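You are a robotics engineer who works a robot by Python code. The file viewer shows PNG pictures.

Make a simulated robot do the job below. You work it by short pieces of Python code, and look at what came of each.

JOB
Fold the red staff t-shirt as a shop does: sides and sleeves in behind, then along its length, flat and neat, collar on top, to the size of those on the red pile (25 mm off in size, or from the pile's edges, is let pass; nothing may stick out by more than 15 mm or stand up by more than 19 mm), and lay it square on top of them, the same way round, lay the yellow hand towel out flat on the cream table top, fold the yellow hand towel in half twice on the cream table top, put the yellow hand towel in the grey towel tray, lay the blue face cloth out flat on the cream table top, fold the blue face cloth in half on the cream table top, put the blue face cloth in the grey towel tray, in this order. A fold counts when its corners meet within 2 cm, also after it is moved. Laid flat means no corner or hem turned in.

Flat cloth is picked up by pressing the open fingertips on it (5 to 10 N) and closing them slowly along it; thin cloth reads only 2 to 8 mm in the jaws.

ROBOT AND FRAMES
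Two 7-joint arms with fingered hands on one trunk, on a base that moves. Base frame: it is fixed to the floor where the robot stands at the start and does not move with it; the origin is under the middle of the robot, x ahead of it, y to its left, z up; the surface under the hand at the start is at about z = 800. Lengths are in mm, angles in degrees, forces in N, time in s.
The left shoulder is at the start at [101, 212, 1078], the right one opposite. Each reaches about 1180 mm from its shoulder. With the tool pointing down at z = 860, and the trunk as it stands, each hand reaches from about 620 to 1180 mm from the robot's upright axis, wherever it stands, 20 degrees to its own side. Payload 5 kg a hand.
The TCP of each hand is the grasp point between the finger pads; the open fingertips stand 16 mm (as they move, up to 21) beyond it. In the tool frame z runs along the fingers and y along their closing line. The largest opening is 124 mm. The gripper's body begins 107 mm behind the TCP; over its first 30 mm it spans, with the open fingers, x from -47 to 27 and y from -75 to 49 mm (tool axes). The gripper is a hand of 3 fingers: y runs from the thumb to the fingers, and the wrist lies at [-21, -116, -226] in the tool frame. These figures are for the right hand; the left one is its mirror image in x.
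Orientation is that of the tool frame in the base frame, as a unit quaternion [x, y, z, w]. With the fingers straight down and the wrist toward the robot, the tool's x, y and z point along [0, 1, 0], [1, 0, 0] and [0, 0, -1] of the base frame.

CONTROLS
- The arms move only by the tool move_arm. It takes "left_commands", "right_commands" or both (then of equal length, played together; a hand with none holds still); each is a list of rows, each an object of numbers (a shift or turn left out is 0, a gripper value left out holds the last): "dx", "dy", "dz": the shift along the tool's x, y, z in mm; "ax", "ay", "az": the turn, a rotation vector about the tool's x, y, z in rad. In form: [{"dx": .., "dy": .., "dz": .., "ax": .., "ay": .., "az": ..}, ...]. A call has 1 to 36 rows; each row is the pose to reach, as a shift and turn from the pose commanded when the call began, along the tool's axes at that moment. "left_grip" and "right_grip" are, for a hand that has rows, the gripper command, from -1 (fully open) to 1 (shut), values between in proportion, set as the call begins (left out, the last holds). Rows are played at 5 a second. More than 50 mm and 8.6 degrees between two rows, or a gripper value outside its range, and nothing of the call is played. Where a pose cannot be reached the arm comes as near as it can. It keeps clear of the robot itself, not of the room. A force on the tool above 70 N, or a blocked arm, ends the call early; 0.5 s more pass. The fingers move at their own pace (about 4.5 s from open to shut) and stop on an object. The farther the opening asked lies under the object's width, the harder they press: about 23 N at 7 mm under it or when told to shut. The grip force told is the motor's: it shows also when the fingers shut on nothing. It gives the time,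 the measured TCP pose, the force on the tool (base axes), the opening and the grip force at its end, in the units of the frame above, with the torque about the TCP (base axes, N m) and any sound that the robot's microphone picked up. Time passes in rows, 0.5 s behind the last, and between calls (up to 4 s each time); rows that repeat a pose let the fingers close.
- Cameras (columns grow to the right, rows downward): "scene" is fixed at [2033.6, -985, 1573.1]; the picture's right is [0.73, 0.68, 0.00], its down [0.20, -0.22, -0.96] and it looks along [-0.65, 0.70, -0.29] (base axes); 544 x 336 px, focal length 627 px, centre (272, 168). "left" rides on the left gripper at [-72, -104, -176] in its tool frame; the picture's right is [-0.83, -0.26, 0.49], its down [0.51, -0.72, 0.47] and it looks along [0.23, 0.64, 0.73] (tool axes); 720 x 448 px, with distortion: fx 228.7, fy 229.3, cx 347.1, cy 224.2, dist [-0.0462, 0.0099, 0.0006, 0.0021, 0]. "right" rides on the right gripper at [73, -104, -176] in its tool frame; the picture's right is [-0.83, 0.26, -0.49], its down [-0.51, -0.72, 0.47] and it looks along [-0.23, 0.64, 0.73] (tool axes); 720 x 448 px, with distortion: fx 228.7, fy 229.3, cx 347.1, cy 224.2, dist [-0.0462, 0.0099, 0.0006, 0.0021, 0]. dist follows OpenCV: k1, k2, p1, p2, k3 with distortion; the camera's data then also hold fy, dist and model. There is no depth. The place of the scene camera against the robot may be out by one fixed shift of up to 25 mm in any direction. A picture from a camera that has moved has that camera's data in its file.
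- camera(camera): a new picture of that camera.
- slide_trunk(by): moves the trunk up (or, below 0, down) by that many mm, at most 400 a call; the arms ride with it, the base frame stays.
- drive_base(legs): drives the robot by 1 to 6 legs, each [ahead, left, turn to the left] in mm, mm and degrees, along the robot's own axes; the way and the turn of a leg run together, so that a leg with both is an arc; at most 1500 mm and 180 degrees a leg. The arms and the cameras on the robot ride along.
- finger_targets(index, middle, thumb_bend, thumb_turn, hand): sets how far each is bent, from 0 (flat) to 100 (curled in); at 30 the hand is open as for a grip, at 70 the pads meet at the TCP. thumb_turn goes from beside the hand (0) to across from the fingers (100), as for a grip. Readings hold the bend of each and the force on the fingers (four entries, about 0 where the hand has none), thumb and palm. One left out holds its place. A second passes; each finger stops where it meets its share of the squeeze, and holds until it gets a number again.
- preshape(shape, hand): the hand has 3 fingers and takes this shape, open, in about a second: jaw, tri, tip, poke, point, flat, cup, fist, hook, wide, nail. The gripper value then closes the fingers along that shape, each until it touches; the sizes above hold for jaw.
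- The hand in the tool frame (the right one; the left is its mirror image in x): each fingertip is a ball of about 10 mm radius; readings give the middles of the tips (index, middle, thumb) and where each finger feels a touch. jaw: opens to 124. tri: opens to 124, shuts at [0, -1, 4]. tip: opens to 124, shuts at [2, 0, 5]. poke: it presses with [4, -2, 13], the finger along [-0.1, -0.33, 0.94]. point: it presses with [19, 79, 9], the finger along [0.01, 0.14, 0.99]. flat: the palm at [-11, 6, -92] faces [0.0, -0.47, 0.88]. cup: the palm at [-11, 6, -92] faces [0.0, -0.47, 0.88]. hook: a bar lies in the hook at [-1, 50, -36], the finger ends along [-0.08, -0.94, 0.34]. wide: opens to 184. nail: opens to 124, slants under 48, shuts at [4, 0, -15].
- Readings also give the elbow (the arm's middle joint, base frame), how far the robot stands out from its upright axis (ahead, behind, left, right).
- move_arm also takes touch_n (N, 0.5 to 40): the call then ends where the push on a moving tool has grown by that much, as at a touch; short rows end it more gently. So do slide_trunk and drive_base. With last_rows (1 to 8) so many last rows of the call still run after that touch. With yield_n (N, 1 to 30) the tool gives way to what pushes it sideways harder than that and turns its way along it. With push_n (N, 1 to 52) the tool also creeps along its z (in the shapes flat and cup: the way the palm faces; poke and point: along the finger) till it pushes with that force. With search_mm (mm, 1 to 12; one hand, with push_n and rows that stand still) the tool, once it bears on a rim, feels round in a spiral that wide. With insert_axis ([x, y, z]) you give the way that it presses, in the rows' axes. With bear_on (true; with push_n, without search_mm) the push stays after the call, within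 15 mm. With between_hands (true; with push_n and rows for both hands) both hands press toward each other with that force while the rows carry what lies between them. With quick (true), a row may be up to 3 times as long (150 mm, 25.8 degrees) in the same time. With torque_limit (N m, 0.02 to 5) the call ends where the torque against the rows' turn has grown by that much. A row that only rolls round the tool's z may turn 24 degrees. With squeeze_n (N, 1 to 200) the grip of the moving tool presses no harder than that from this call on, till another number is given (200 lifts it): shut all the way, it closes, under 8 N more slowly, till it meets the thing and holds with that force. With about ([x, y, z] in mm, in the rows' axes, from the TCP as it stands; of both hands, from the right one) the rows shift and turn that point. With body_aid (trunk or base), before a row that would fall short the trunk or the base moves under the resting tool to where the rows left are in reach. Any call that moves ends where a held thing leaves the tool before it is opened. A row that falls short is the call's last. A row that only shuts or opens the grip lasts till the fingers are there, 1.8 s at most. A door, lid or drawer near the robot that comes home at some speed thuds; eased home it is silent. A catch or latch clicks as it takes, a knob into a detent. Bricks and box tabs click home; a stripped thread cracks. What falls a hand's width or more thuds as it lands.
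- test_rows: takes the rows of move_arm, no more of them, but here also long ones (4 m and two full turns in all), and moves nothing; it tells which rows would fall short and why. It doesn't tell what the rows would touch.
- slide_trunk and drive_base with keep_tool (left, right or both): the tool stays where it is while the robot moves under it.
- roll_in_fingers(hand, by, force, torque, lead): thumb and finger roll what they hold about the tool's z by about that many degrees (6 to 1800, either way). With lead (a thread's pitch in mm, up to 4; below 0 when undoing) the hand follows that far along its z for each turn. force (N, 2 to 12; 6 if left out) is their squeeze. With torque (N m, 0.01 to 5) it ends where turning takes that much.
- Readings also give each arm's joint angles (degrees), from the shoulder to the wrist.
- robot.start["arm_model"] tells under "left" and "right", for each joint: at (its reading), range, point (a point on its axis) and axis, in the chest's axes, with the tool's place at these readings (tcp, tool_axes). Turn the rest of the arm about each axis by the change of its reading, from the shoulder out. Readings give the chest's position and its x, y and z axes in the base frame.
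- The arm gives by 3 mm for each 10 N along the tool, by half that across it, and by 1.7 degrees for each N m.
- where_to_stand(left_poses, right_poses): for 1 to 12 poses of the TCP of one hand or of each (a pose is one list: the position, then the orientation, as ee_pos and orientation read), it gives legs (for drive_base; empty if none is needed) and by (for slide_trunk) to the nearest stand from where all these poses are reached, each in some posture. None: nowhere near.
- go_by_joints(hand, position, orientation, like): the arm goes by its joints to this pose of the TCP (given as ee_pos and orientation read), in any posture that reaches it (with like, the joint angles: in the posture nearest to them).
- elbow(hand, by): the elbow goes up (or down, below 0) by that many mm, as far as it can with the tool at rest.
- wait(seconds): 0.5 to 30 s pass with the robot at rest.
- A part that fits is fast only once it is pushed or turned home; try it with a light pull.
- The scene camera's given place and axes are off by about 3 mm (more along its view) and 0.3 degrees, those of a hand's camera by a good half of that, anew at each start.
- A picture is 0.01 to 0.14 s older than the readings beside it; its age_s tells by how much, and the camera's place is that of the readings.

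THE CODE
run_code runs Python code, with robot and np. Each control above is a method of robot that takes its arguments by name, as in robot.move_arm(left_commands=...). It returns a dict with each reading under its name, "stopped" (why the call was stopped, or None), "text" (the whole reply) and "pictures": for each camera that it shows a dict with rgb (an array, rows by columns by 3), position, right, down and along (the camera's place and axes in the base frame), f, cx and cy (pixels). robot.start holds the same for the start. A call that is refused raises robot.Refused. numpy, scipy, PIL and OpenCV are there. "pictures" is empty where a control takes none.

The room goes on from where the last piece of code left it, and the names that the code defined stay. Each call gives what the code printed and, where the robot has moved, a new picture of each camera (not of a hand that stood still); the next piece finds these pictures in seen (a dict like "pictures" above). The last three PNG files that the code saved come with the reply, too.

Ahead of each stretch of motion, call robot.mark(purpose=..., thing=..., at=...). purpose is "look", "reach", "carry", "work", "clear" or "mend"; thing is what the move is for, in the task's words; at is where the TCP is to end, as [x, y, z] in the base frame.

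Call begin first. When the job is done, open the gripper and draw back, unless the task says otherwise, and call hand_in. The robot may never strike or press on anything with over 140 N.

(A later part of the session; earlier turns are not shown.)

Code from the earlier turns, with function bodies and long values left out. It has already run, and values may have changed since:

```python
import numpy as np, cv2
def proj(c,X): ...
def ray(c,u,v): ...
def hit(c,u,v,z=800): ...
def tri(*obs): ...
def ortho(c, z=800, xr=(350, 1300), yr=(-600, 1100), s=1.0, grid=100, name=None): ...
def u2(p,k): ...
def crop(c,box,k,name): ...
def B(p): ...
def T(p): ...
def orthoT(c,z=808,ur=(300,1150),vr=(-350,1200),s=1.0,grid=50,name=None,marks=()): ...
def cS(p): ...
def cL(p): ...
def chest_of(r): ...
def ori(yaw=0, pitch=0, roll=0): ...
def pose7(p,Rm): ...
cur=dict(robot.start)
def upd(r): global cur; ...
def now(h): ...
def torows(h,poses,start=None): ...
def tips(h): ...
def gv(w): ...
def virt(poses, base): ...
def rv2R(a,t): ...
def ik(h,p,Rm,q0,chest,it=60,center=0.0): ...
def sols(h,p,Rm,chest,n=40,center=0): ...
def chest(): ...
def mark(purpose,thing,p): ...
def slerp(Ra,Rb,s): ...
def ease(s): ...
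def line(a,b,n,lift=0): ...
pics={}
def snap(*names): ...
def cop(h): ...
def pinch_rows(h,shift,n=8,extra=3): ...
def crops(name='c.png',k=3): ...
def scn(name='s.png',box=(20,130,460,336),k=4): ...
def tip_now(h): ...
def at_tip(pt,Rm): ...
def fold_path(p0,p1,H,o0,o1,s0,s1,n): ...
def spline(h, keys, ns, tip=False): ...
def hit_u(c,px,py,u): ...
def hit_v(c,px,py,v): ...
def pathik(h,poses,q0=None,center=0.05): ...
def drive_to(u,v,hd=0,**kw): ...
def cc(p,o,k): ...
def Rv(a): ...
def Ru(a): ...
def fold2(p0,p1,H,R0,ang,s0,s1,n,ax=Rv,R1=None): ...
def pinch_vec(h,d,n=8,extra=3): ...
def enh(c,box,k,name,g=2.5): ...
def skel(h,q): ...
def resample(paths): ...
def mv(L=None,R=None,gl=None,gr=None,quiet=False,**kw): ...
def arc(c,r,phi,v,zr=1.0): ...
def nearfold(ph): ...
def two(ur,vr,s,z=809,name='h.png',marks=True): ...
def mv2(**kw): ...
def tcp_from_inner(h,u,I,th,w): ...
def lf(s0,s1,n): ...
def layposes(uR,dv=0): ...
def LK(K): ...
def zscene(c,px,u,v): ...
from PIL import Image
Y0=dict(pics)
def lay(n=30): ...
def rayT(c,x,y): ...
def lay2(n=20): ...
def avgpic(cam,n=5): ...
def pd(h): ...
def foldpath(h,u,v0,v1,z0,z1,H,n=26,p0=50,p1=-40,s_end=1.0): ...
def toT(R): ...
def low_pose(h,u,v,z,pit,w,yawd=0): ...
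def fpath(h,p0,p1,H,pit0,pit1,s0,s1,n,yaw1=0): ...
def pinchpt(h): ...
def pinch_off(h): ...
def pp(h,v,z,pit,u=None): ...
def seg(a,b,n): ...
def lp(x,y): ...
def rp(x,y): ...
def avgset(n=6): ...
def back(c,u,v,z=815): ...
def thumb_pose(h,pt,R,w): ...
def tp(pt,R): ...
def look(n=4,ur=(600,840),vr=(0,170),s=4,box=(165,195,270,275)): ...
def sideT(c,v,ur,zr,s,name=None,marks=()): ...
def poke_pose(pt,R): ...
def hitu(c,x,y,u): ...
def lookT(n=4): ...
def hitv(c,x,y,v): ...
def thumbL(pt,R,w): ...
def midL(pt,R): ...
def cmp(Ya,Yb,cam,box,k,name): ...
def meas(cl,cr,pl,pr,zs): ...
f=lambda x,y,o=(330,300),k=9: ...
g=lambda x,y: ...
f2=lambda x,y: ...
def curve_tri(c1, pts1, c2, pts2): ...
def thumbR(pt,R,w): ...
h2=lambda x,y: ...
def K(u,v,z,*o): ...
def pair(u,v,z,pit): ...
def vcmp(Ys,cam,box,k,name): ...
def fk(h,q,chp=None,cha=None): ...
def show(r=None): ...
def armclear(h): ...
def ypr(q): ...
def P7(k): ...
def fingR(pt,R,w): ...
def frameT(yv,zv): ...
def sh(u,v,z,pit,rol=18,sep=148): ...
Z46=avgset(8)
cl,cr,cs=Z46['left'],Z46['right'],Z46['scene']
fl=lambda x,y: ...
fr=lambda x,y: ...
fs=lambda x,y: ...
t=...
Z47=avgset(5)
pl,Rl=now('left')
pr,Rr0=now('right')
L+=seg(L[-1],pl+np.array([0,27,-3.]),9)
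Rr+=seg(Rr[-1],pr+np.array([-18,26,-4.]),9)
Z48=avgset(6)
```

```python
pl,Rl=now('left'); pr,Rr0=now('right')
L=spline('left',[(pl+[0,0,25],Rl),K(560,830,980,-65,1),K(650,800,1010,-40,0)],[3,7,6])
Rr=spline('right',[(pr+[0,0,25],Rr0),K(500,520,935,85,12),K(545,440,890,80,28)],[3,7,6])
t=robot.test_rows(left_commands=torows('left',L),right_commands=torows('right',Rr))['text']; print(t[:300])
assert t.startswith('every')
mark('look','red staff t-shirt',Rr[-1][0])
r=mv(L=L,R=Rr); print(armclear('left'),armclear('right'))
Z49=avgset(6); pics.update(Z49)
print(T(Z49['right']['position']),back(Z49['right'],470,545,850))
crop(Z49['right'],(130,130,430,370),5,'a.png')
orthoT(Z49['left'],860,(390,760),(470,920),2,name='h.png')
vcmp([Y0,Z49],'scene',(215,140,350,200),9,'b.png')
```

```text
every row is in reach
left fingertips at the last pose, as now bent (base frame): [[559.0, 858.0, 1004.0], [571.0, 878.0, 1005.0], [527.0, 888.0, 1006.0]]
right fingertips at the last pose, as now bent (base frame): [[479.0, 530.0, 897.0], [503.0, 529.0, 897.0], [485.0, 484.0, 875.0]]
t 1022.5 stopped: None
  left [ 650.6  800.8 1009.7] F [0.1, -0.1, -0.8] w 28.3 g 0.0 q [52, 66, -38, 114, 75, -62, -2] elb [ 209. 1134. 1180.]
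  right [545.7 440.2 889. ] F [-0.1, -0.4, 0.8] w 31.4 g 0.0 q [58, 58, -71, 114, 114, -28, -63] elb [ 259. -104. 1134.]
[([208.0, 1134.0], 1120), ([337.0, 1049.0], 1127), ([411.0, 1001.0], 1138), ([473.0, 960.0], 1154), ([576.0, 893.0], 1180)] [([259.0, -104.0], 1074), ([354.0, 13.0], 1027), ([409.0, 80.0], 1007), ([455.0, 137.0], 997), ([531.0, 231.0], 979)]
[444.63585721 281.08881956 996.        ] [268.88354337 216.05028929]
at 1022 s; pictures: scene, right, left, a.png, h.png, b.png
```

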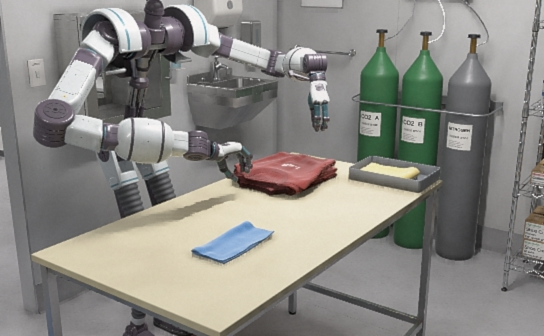

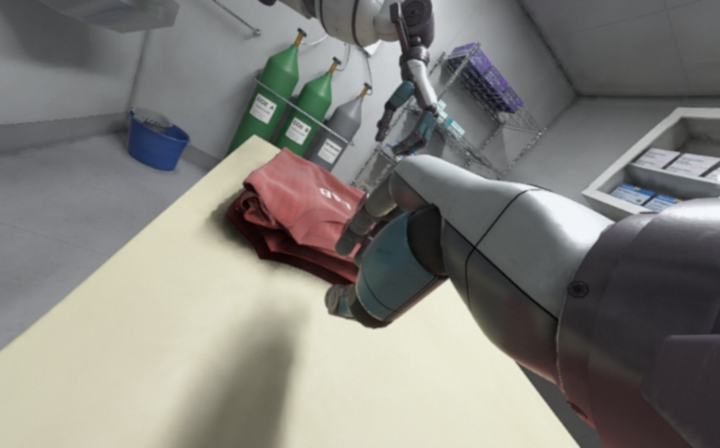

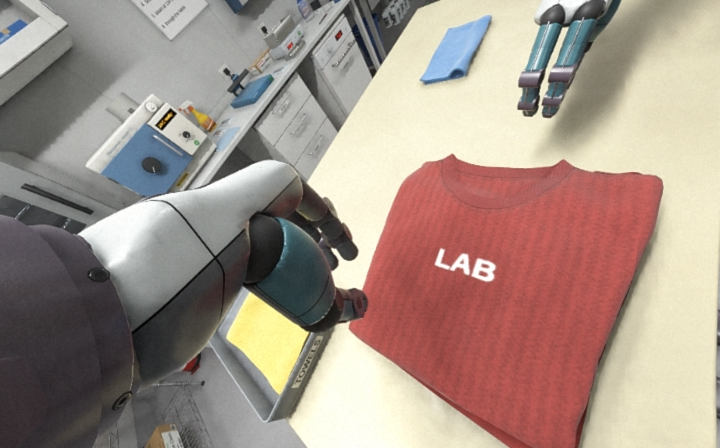

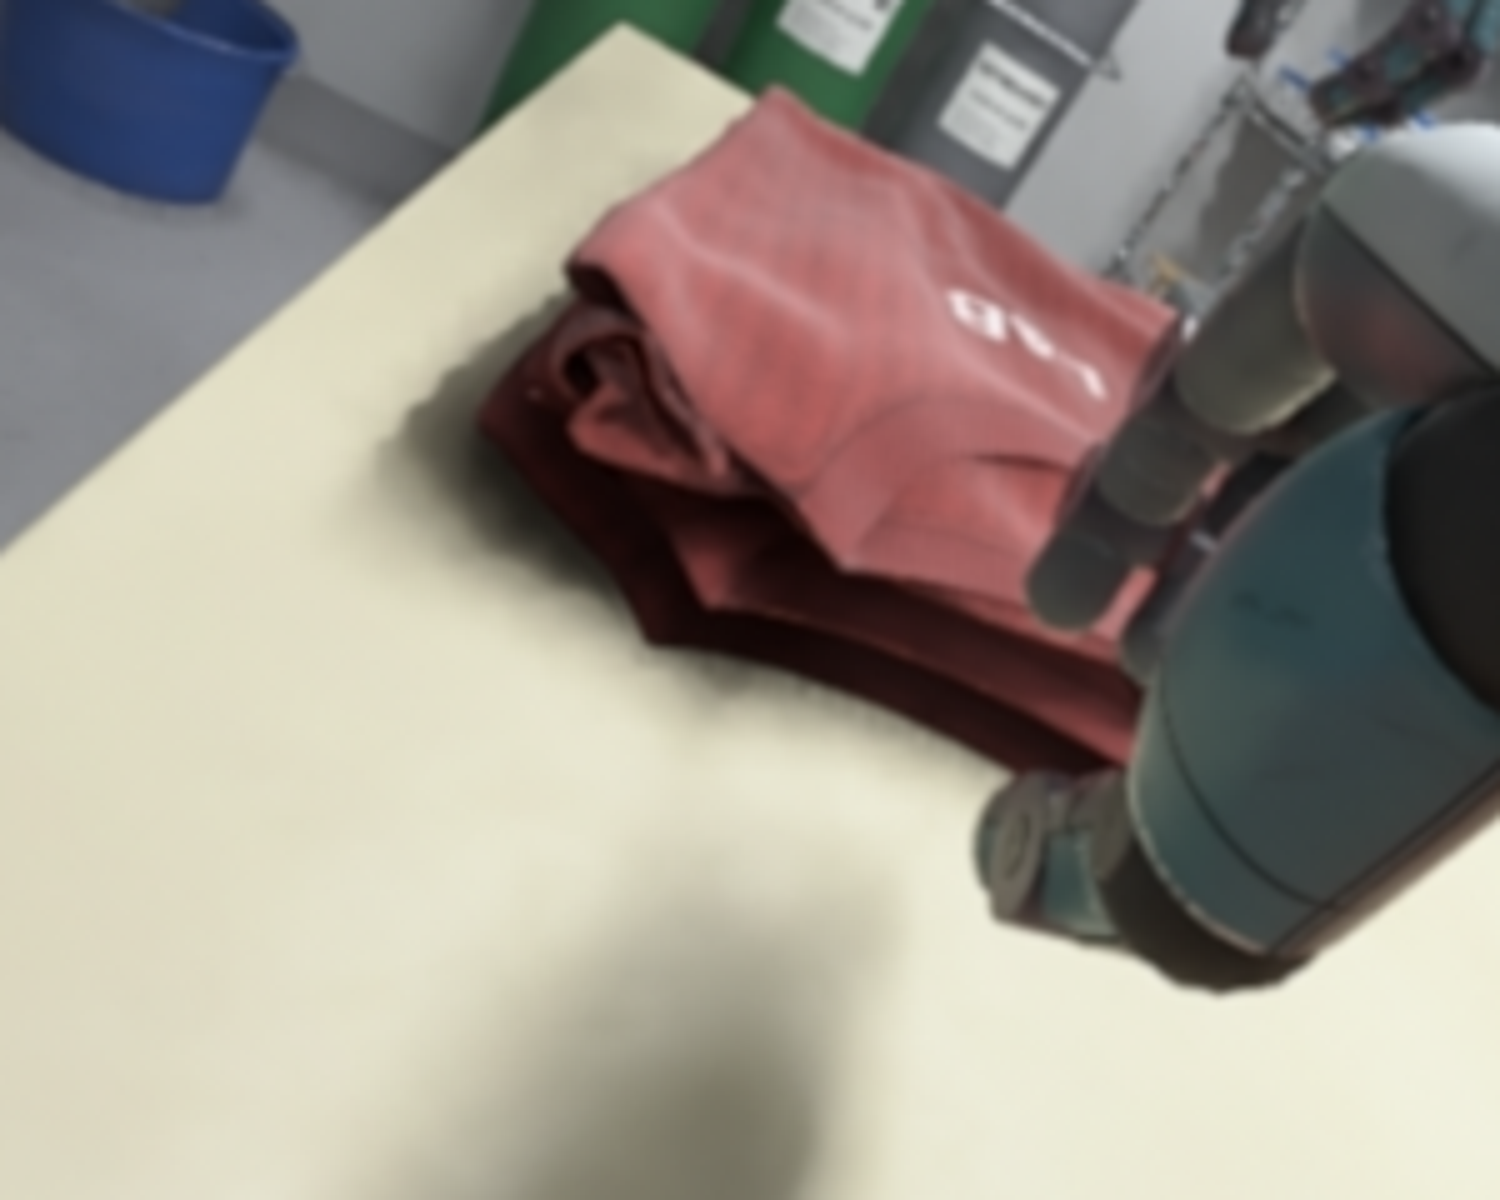

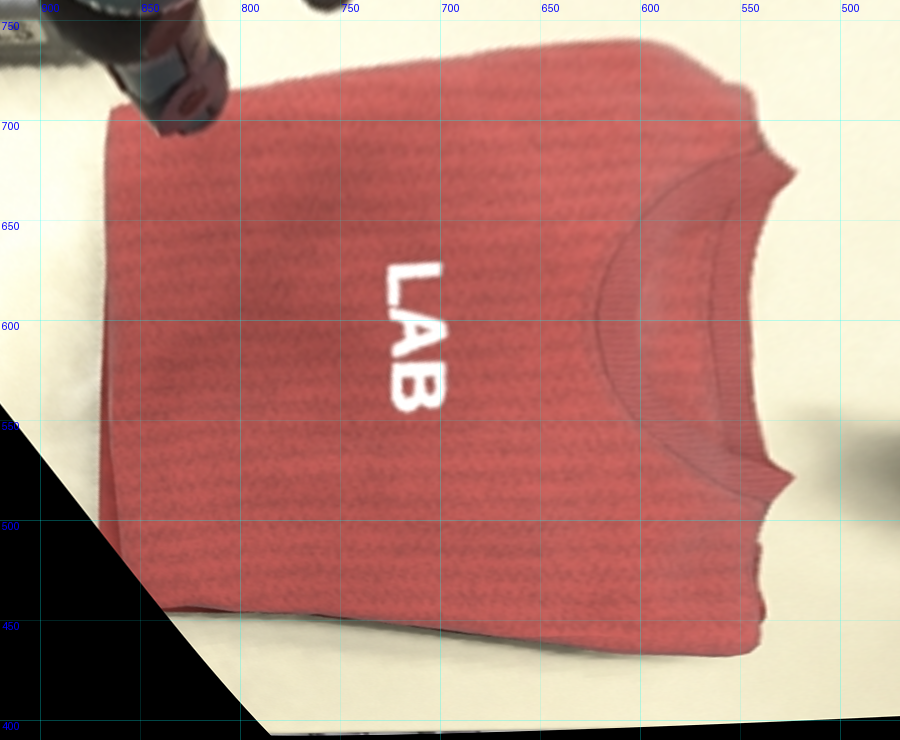

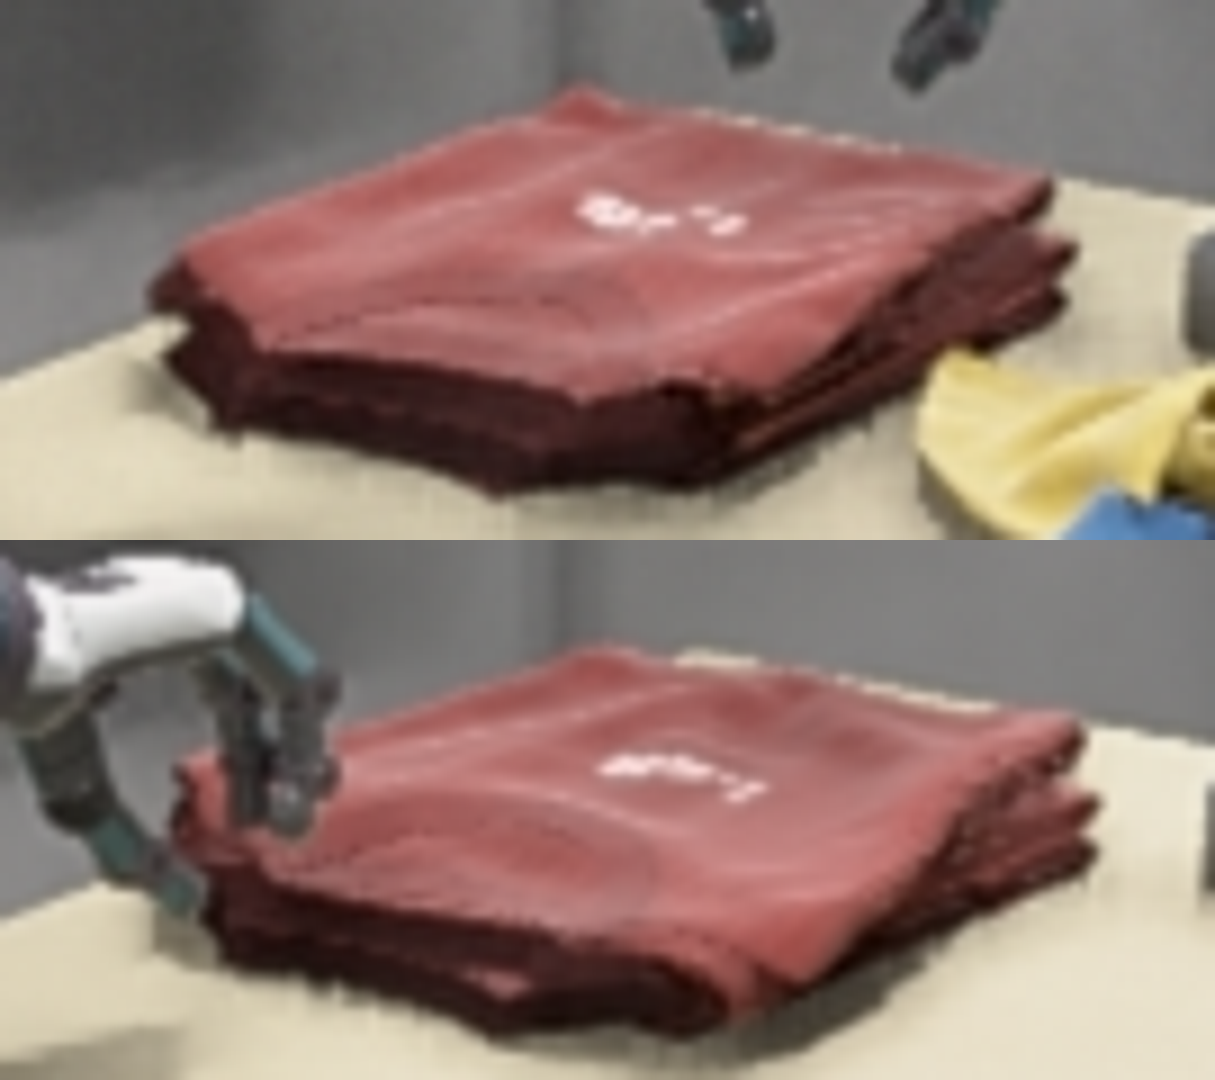

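```python
L=spline('left',[K(800,700,1000,-70,0),K(830,640,965,-85,0)],[7,5])
Rr=spline('right',[K(700,420,900,80,28),K(800,440,890,80,28)],[7,5])
t=robot.test_rows(left_commands=torows('left',L),right_commands=torows('right',Rr))['text']; print(t[:300])
assert t.startswith('every')
mark('look','red staff t-shirt',Rr[-1][0])
r=mv(L=L,R=Rr); print(armclear('left'),armclear('right'))
Z50=avgset(6); pics.update(Z50)
print(T(Z50['right']['position']),T(Z50['left']['position']),back(Z50['right'],720,560,840))
crop(Z50['right'],(130,110,380,310),6,'a.png')
orthoT(Z50['left'],840,(600,800),(480,900),3.2,grid=20,name='h.png')
```

```text
every row is in reach
left fingertips at the last pose, as now bent (base frame): [[740.0, 714.0, 959.0], [765.0, 719.0, 959.0], [738.0, 765.0, 961.0]]
right fingertips at the last pose, as now bent (base frame): [[731.0, 563.0, 898.0], [755.0, 562.0, 898.0], [737.0, 517.0, 876.0]]
t 1025.5 stopped: None
  left [830.2 640.9 965.1] F [0.1, 0.0, -0.7] w 28.3 g 0.0 q [74, 30, -49, 70, 87, -80, -58] elb [ 434.  924. 1133.]
  right [799.9 441.7 891. ] F [-0.1, -0.4, 0.8] w 31.4 g 0.1 q [69, 35, -64, 72, 124, -50, -77] elb [ 396.   32. 1105.]
[([434.0, 924.0], 1073), ([576.0, 865.0], 1082), ([657.0, 832.0], 1093), ([726.0, 803.0], 1110), ([840.0, 756.0], 1137)] [([396.0, 32.0], 1046), ([532.0, 103.0], 1009), ([610.0, 143.0], 996), ([676.0, 177.0], 991), ([785.0, 233.0], 982)]
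[698.79729198 282.34384131 997.9       ] [ 747.67920472  737.10322671 1141.9       ] [263.77142109 216.99617937]
at 1026 s; pictures: scene, right, left, a.png, h.png
```

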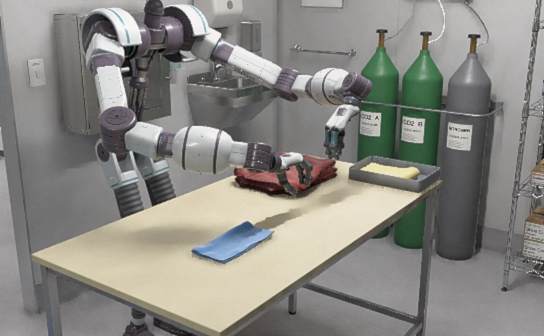

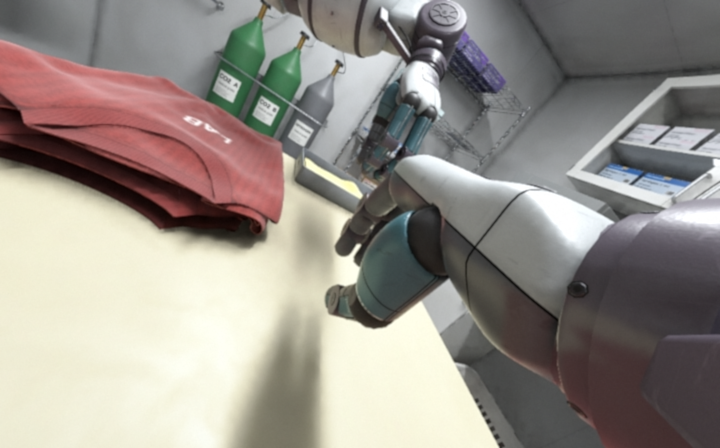

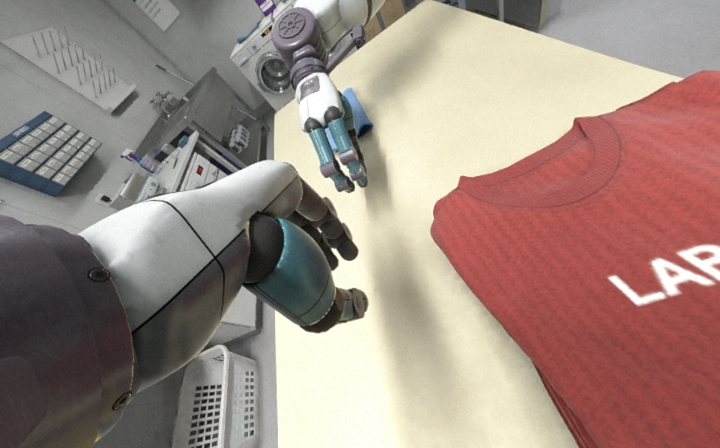

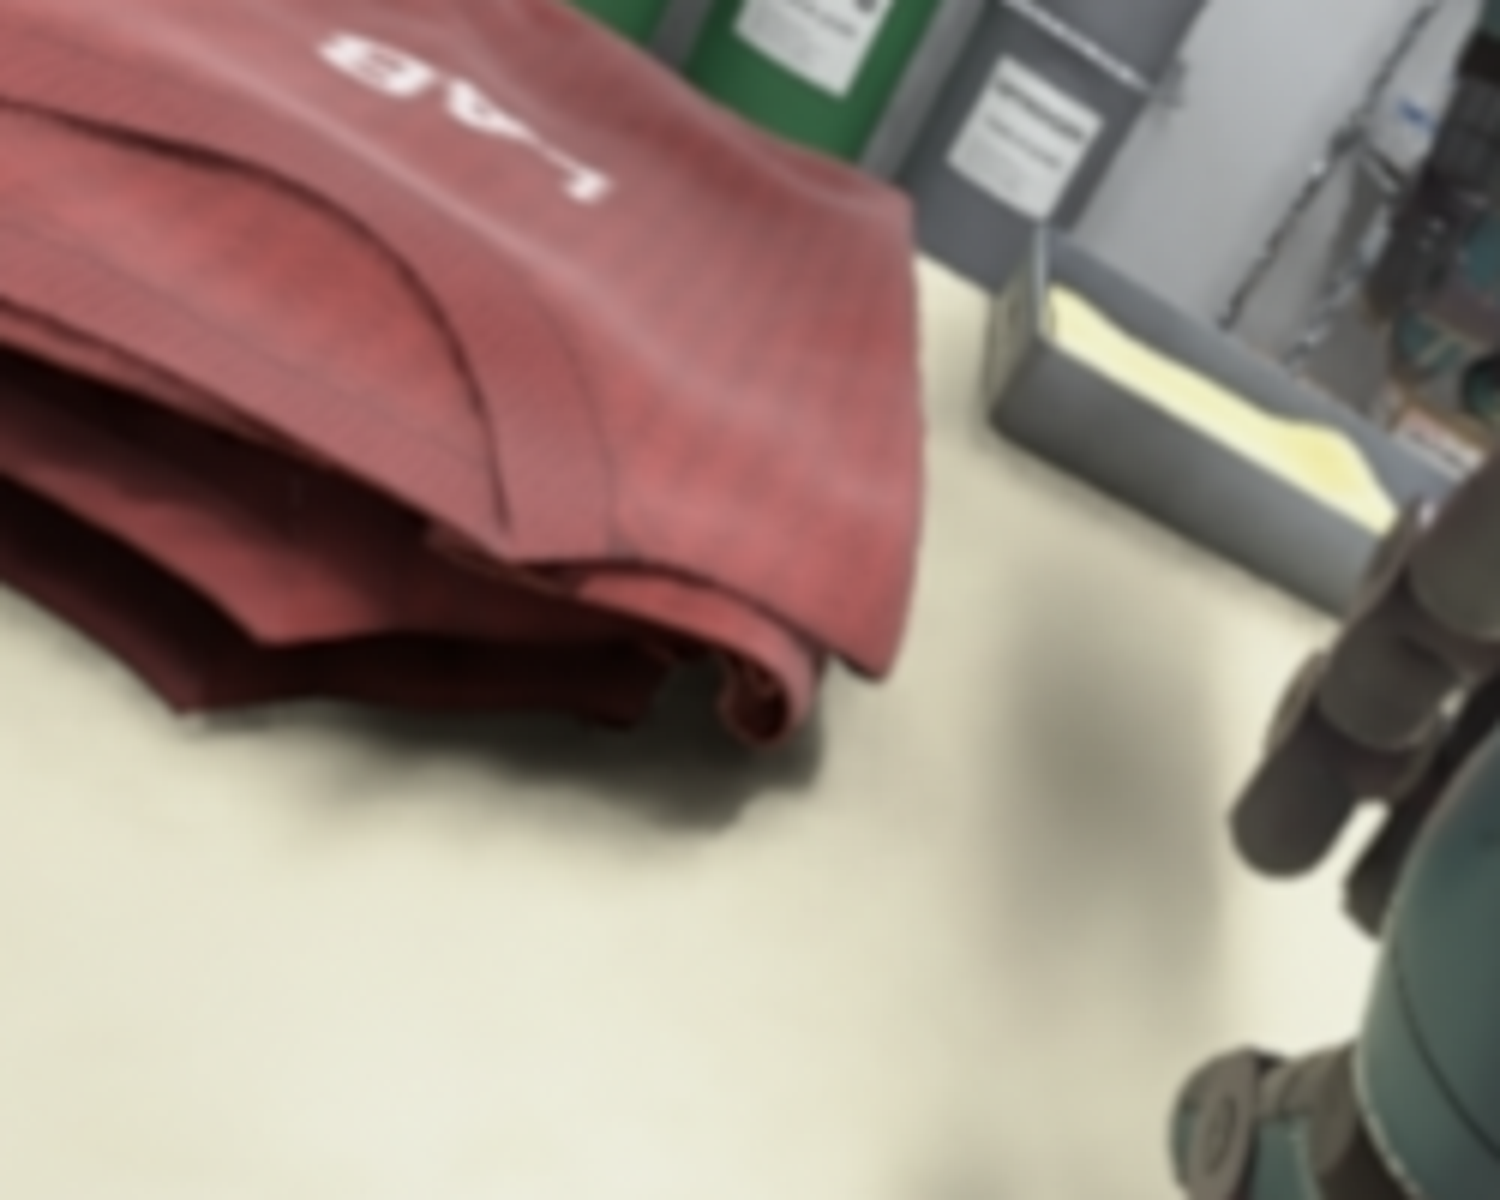

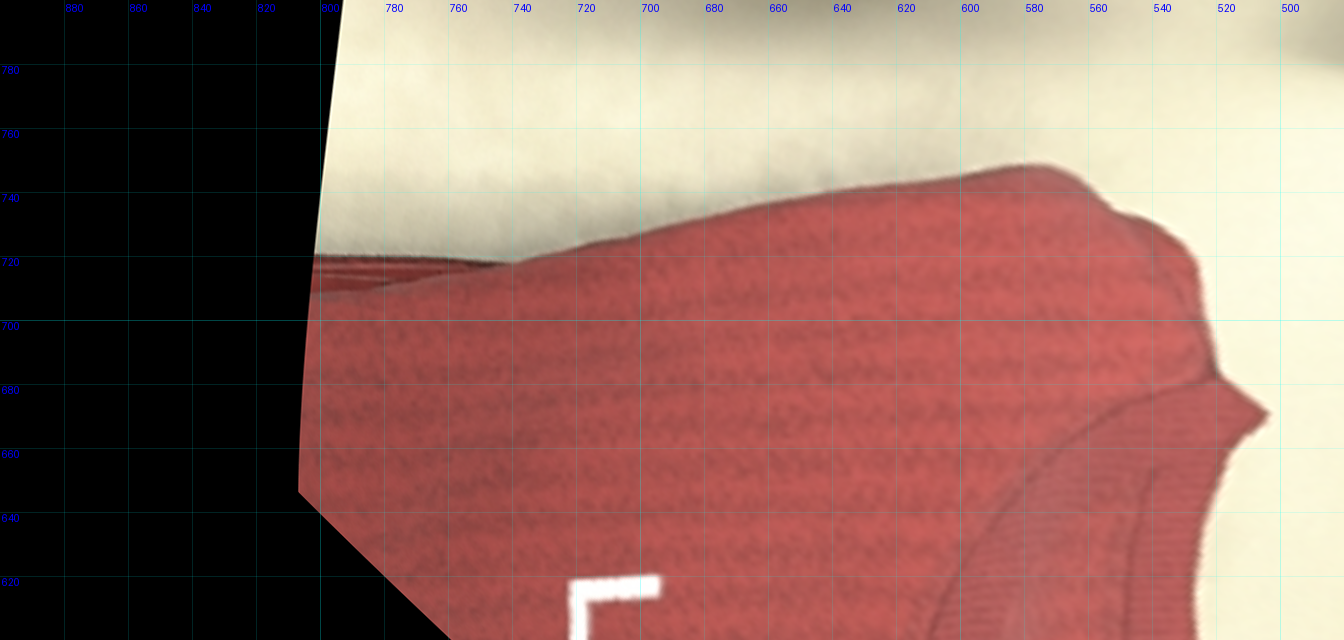

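```python
cr,cl=Z50['right'],Z50['left']
fr=lambda x,y:f(x,y,(130,110),6)
for nm,p_,v_ in [('top corner',(882,680),575),('top edge',(922,520),640),('top edge2',(920,400),700),('hem bottom',(765,745),535),('hem outer',(812,690),535),('hem top',(770,625),530),('hem top2',(660,600),526),('hem inner',(722,690),535),('pile sh',(675,660),545),('pile low',(640,722),545),('collar pt',(512,558),512),('seam',(620,556),525),('seam2',(740,590),540),('flap bit',(430,540),535),('pile collar',(265,640),512)]:
    print(nm,hitv(cr,*fr(*p_),v_).round(0))
def sideV(c,v,ur,zr,s,name): return sideT(c,v,ur,zr,s,name).transpose(Image.FLIP_LEFT_RIGHT)
sideT(cr,535,(420,780),(795,905),4.2,name='a.png')
sideT(Z49['right'],540,(400,580),(795,905),7,name='b.png')
```

```text
top corner [740. 575. 832.]
top edge [737. 640. 845.]
top edge2 [725. 700. 855.]
hem bottom [721. 535. 829.]
hem outer [723. 535. 845.]
hem top [710. 530. 858.]
hem top2 [690. 526. 855.]
hem inner [708. 535. 837.]
pile sh [697. 545. 832.]
pile low [697. 545. 815.]
collar pt [667. 512. 858.]
seam [681. 525. 860.]
seam2 [702. 540. 856.]
flap bit [649. 535. 841.]
pile collar [636. 512. 823.]
at 1026 s; pictures: a.png, b.png
```

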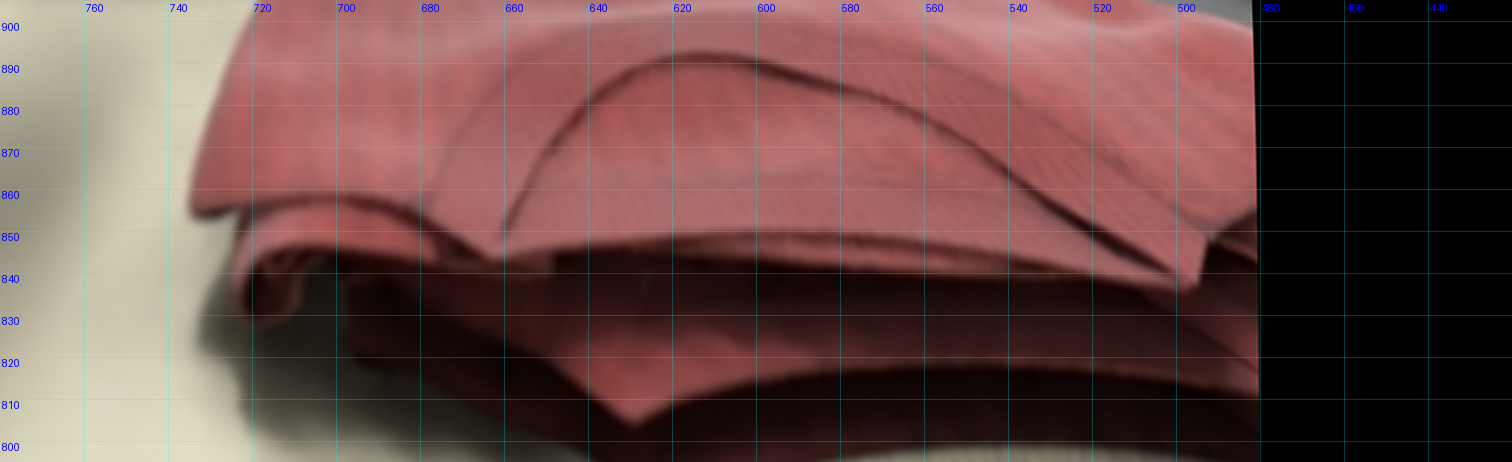

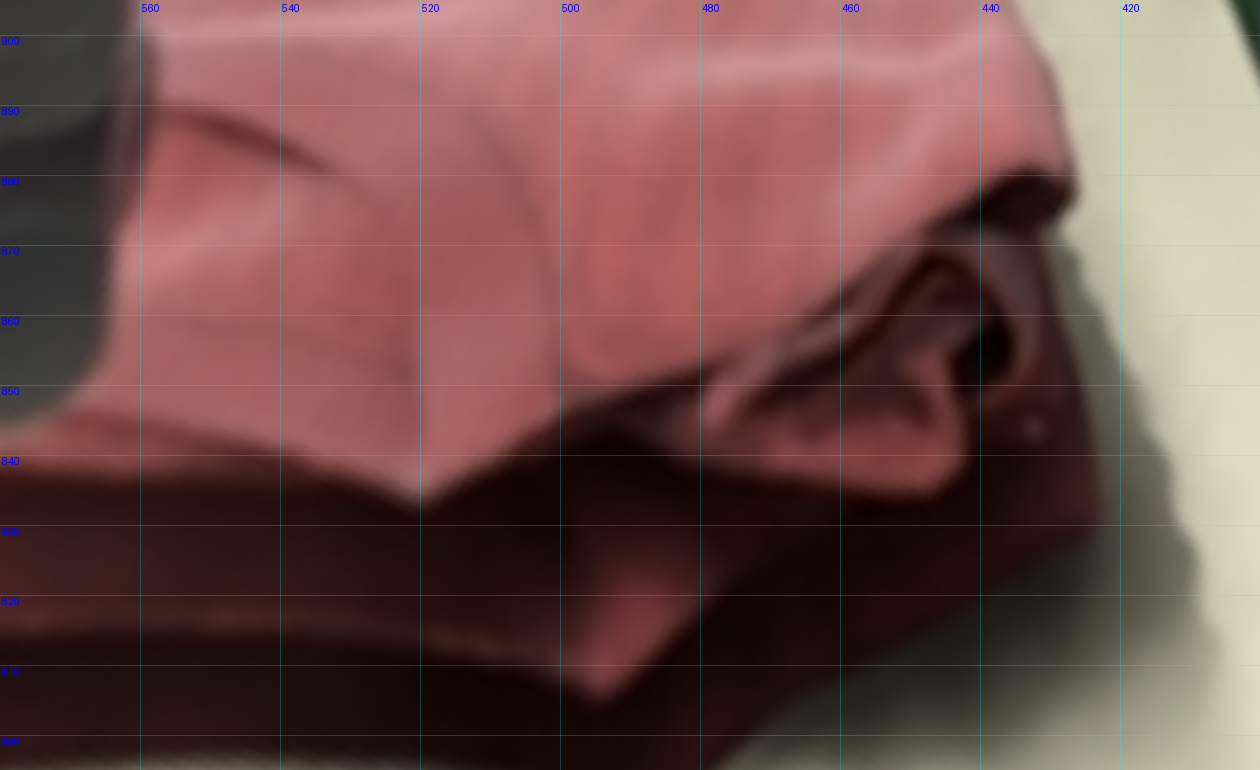

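```python
def fingL(pt,R,w): return (np.array(pt,float)-toT(R)@np.array([3.5,w/2+10.3,4.8]),R)
RE=ori(0,-40)
Lk=[K(800,630,950,-40,-15),fingL((782,600,870),RE,72),fingL((778,600,815.5),RE,72)]
L=spline('left',Lk,[6,7,6]); L+=seg(L[-1],fingL((739,600,815.5),RE,72)[0],6)
pr,Rr0=now('right'); Rr=seg((pr,Rr0),pr+np.array([-5,-25,-5.]),6); Rr+=[Rr[-1]]*(len(L)-6)
t=robot.test_rows(left_commands=torows('left',L+[fingL((735,600,858),ori(0,-45),72),K(672,597,868,0,-45)]),right_commands=torows('right',Rr+[Rr[-1]]*2))['text']; print(t[:400])
assert t.startswith('every')
mark('mend','red staff t-shirt',L[-1][0])
mv2(L=L[:13],R=Rr[:13],gl=gv(72)); print(armclear('left'),tips('left').round())
r=mv(L=L[13:],touch_n=3); print(tips('left').round(1))
Z51=avgset(6); pics.update(Z51)
sideT(Z51['right'],590,(600,820),(795,925),6,name='a.png')
orthoT(Z51['left'],835,(640,820),(500,720),4,grid=20,name='h.png',marks=tips('left'))
```

```text
every row is in reach
left fingertips at the last pose, as now bent (base frame): [[606.0, 669.0, 847.0], [604.0, 694.0, 846.0], [571.0, 674.0, 883.0]]
right fingertips at the last pose, as now bent (base frame): [[729.0, 537.0, 893.0], [753.0, 536.0, 893.0], [735.0, 491.0, 871.0]]
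t 1029.0 stopped: None
  left [749.5 595.7 903.6] F [-0.3, 0.8, -0.6] w 69.9 g 0.0 q [73, 24, -57, 75, 59, -100, 40] elb [ 447.  875. 1112.]
  right [795.2 416.3 886.1] F [0.2, -0.3, 0.4] w 31.4 g 0.0 q [68, 37, -63, 72, 125, -51, -79] elb [ 386.   20. 1103.]
[([447.0, 875.0], 1052), ([573.0, 785.0], 1053), ([645.0, 734.0], 1061), ([706.0, 690.0], 1075), ([806.0, 618.0], 1096)] [[782. 587. 870.]
 [781. 612. 871.]
 [711. 596. 931.]]
t 1033.3 stopped: None
  left [707.  596.9 848.8] F [-0.2, 0.6, -1.0] w 69.9 g 0.1 q [68, 26, -58, 80, 56, -97, 42] elb [ 416.  893. 1078.]
  right [794.9 416.1 885.6] F [0.0, -0.3, 0.5] w 31.4 g 0.0 q [68, 37, -63, 72, 125, -51, -79] elb [ 386.   20. 1103.]
[[739.7 588.2 815.4]
 [738.6 613.3 816.1]
 [668.4 596.7 876.3]]
at 1033 s; pictures: scene, right, left, a.png, h.png
```

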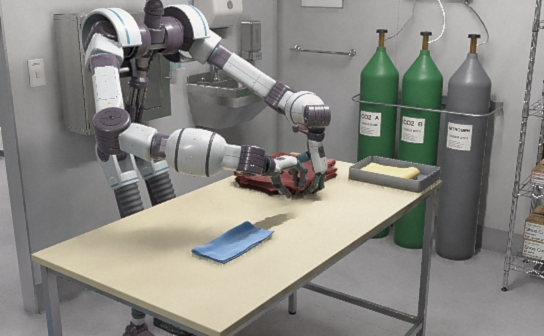

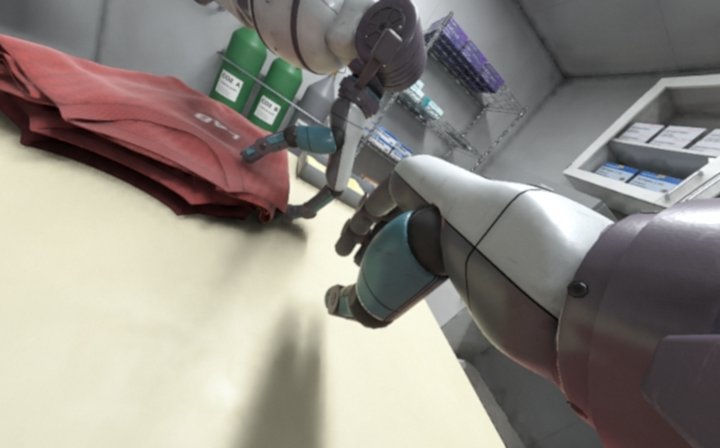

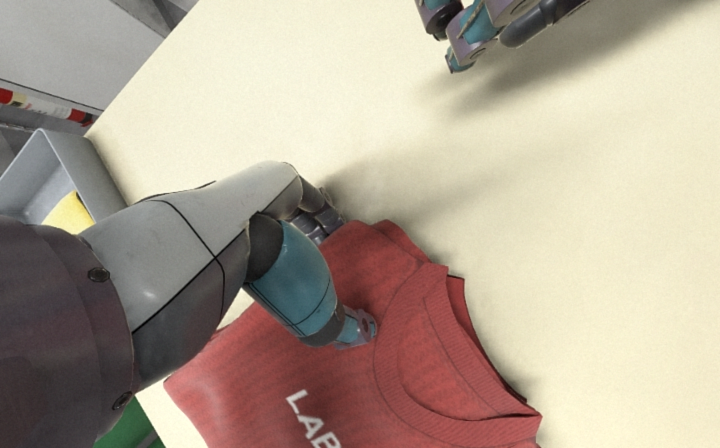

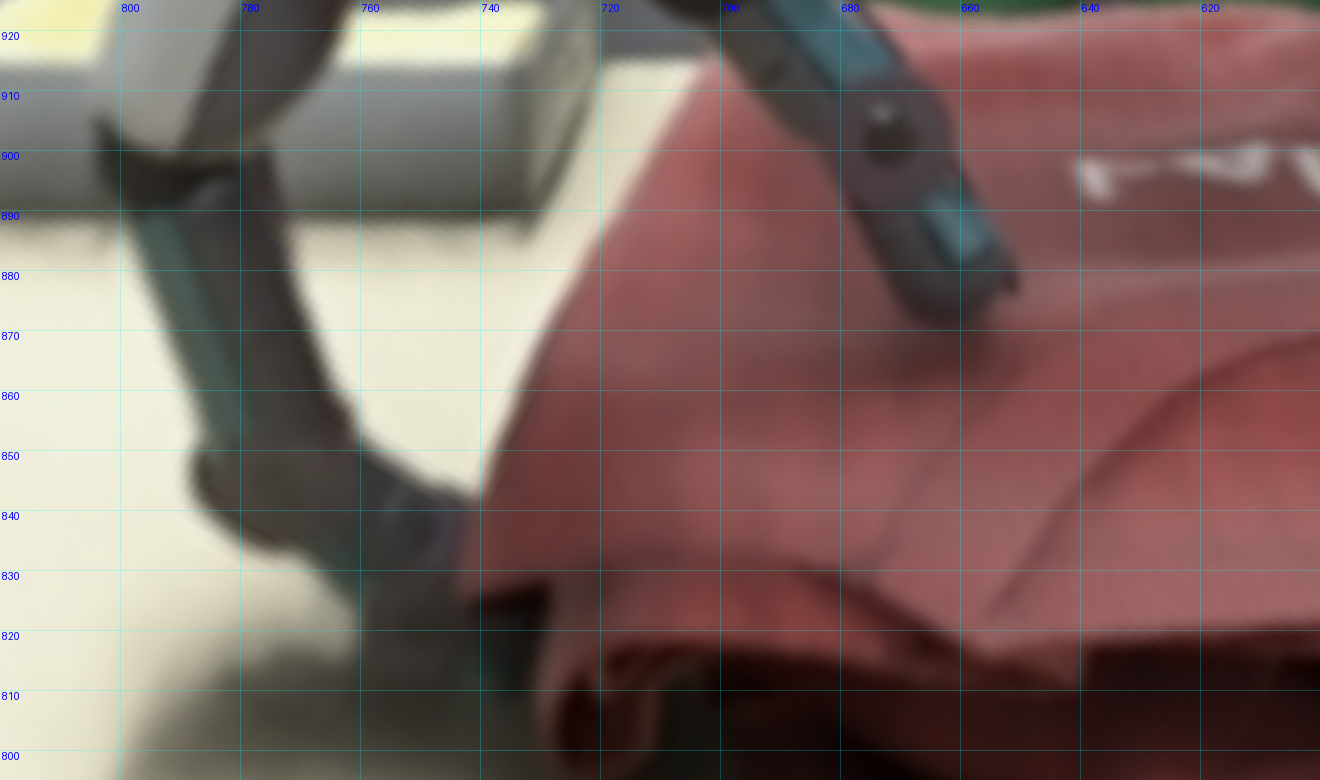

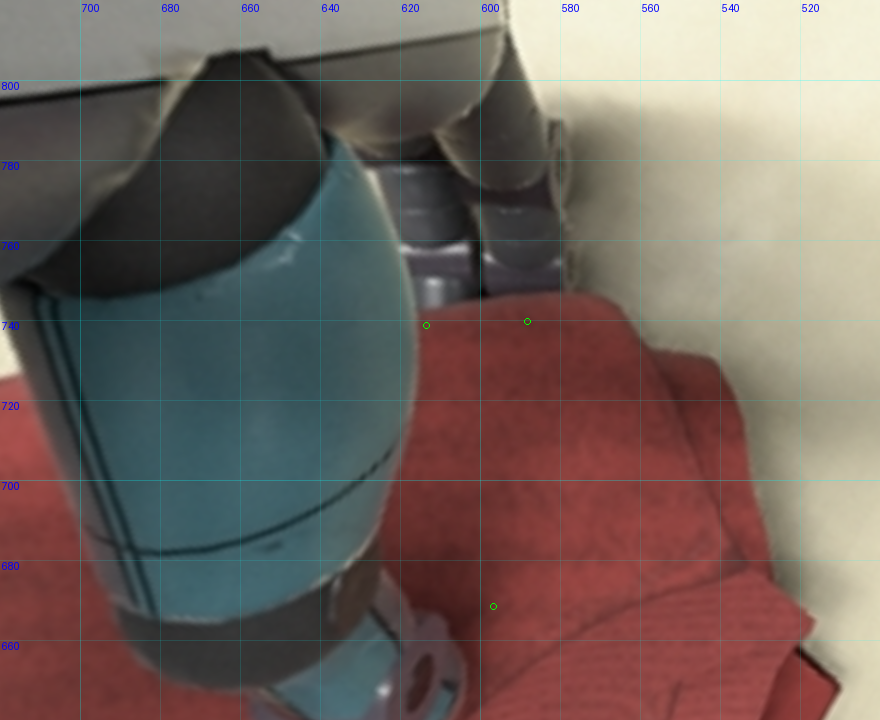

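```python
L=spline('left',[fingL((737,600,824),ori(0,-42),70),fingL((738,600,843),ori(0,-48),70),fingL((734,600,857),ori(0,-52),70)],[3,3,3])
mark('mend','red staff t-shirt',L[-1][0])
r=mv(L=L); print(tips('left').round(1),cur['left_joint angles'])
Z52=avgset(6); pics.update(Z52)
sideT(Z52['right'],575,(600,820),(795,925),6,name='a.png')
orthoT(Z52['left'],868,(640,820),(500,720),4,grid=20,name='h.png',marks=tips('left'))
```

```text
t 1035.6 stopped: None
  left [710.3 596.8 894.5] F [-0.3, 1.0, -1.1] w 70.1 g 0.1 q [75, 24, -61, 71, 68, -105, 40] elb [ 453.  871. 1117.]
  right [794.5 416.3 884.9] F [-0.1, -0.1, 0.4] w 31.4 g 0.0 q [68, 37, -63, 72, 125, -51, -79] elb [ 386.   20. 1102.]
[[735.5 587.8 855.2]
 [734.4 612.9 855.8]
 [678.2 596.8 929.3]] [74.6, 23.8, -61.1, 70.9, 68.0, -104.9, 40.2]
at 1036 s; pictures: scene, left, a.png, h.png
```

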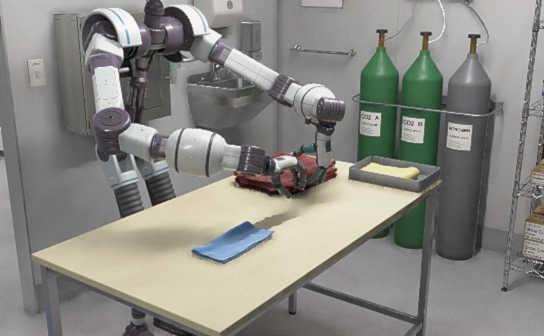

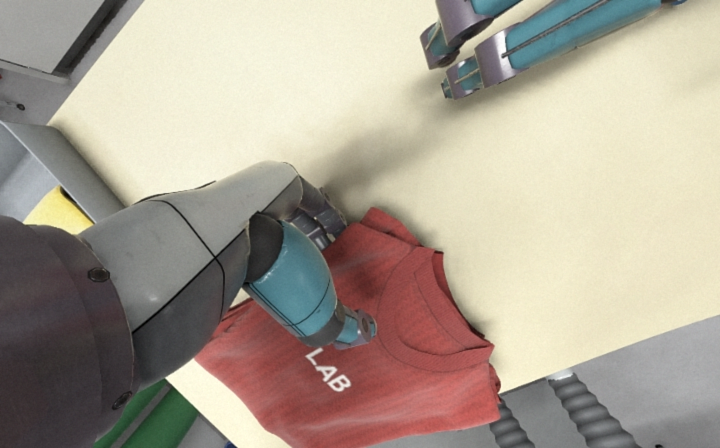

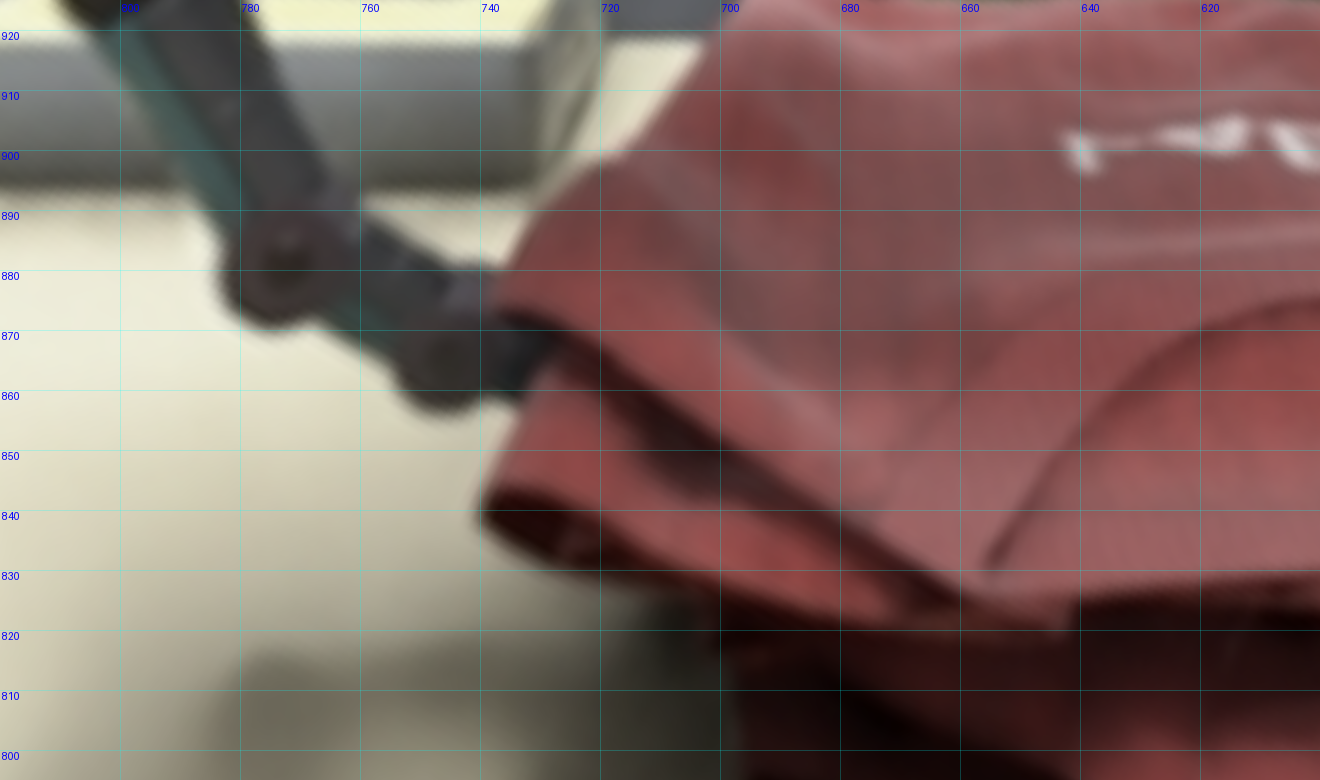

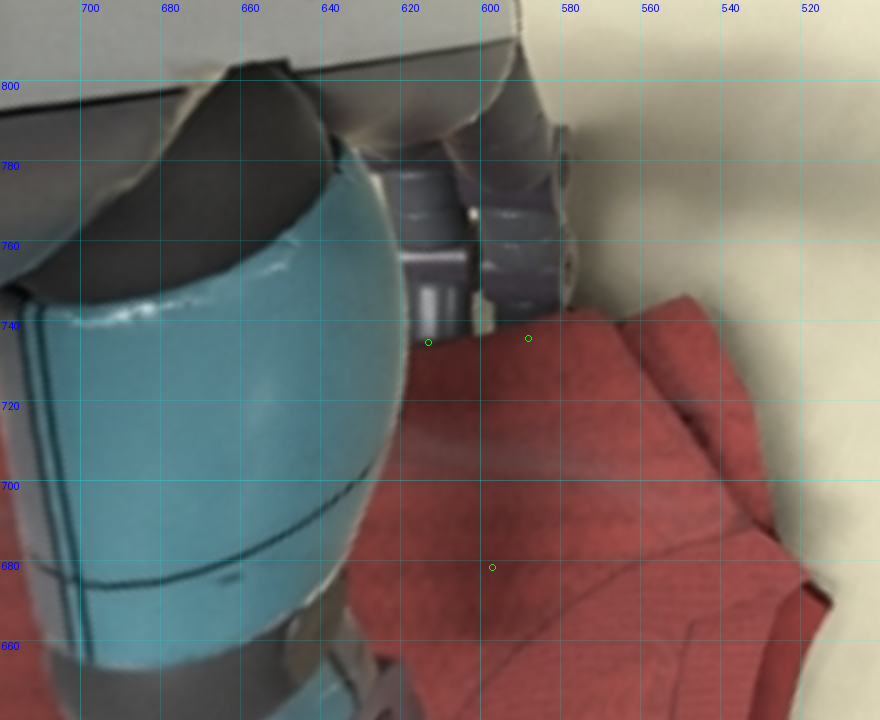

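```python
p,Rm=now('left'); y_=toT(Rm)[:,1]
L=[(p+y_*30*min(1,i/11),Rm) for i in range(1,18)]
mark('mend','red staff t-shirt',L[-1][0])
r=mv(L=L,gl=1); print(tips('left').round(1),pd('left'))
if pd('left')[0]>20:
    p,Rm=now('left'); L=seg((p,Rm),p+np.array([-8,0,30.]),5); r=mv(L=L); print(tips('left').round(1),pd('left'))
Z53=avgset(6); pics.update(Z53)
sideT(Z53['right'],565,(600,820),(795,935),6,name='a.png')
crop(Z53['left'],(260,150,520,400),4,'h.png')
```

```text
t 1039.1 stopped: None
  left [728.5 596.8 871.9] F [-0.2, 1.0, -0.9] w 0.0 g 13.7 q [75, 22, -62, 65, 66, -103, 37] elb [ 458.  853. 1116.]
  right [794.8 416.1 885.5] F [0.1, -0.2, 0.5] w 31.4 g 0.0 q [68, 37, -63, 72, 125, -51, -79] elb [ 385.   20. 1103.]
[[728.7 587.7 862.2]
 [726.  612.9 864.4]
 [715.3 596.2 881.3]] [24.8 26.1]
t 1040.5 stopped: None
  left [720.8 597.2 901.4] F [-0.4, 0.9, -1.3] w 0.0 g 13.7 q [76, 23, -61, 68, 68, -106, 39] elb [ 459.  862. 1122.]
  right [794.9 416.1 885.2] F [0.2, -0.2, 0.6] w 31.4 g 0.1 q [68, 37, -63, 72, 125, -51, -79] elb [ 385.   20. 1103.]
[[720.9 588.  891.7]
 [718.2 613.2 893.9]
 [707.7 596.6 911. ]] [24.8 26.1]
at 1042 s; pictures: scene, left, a.png, h.png
```

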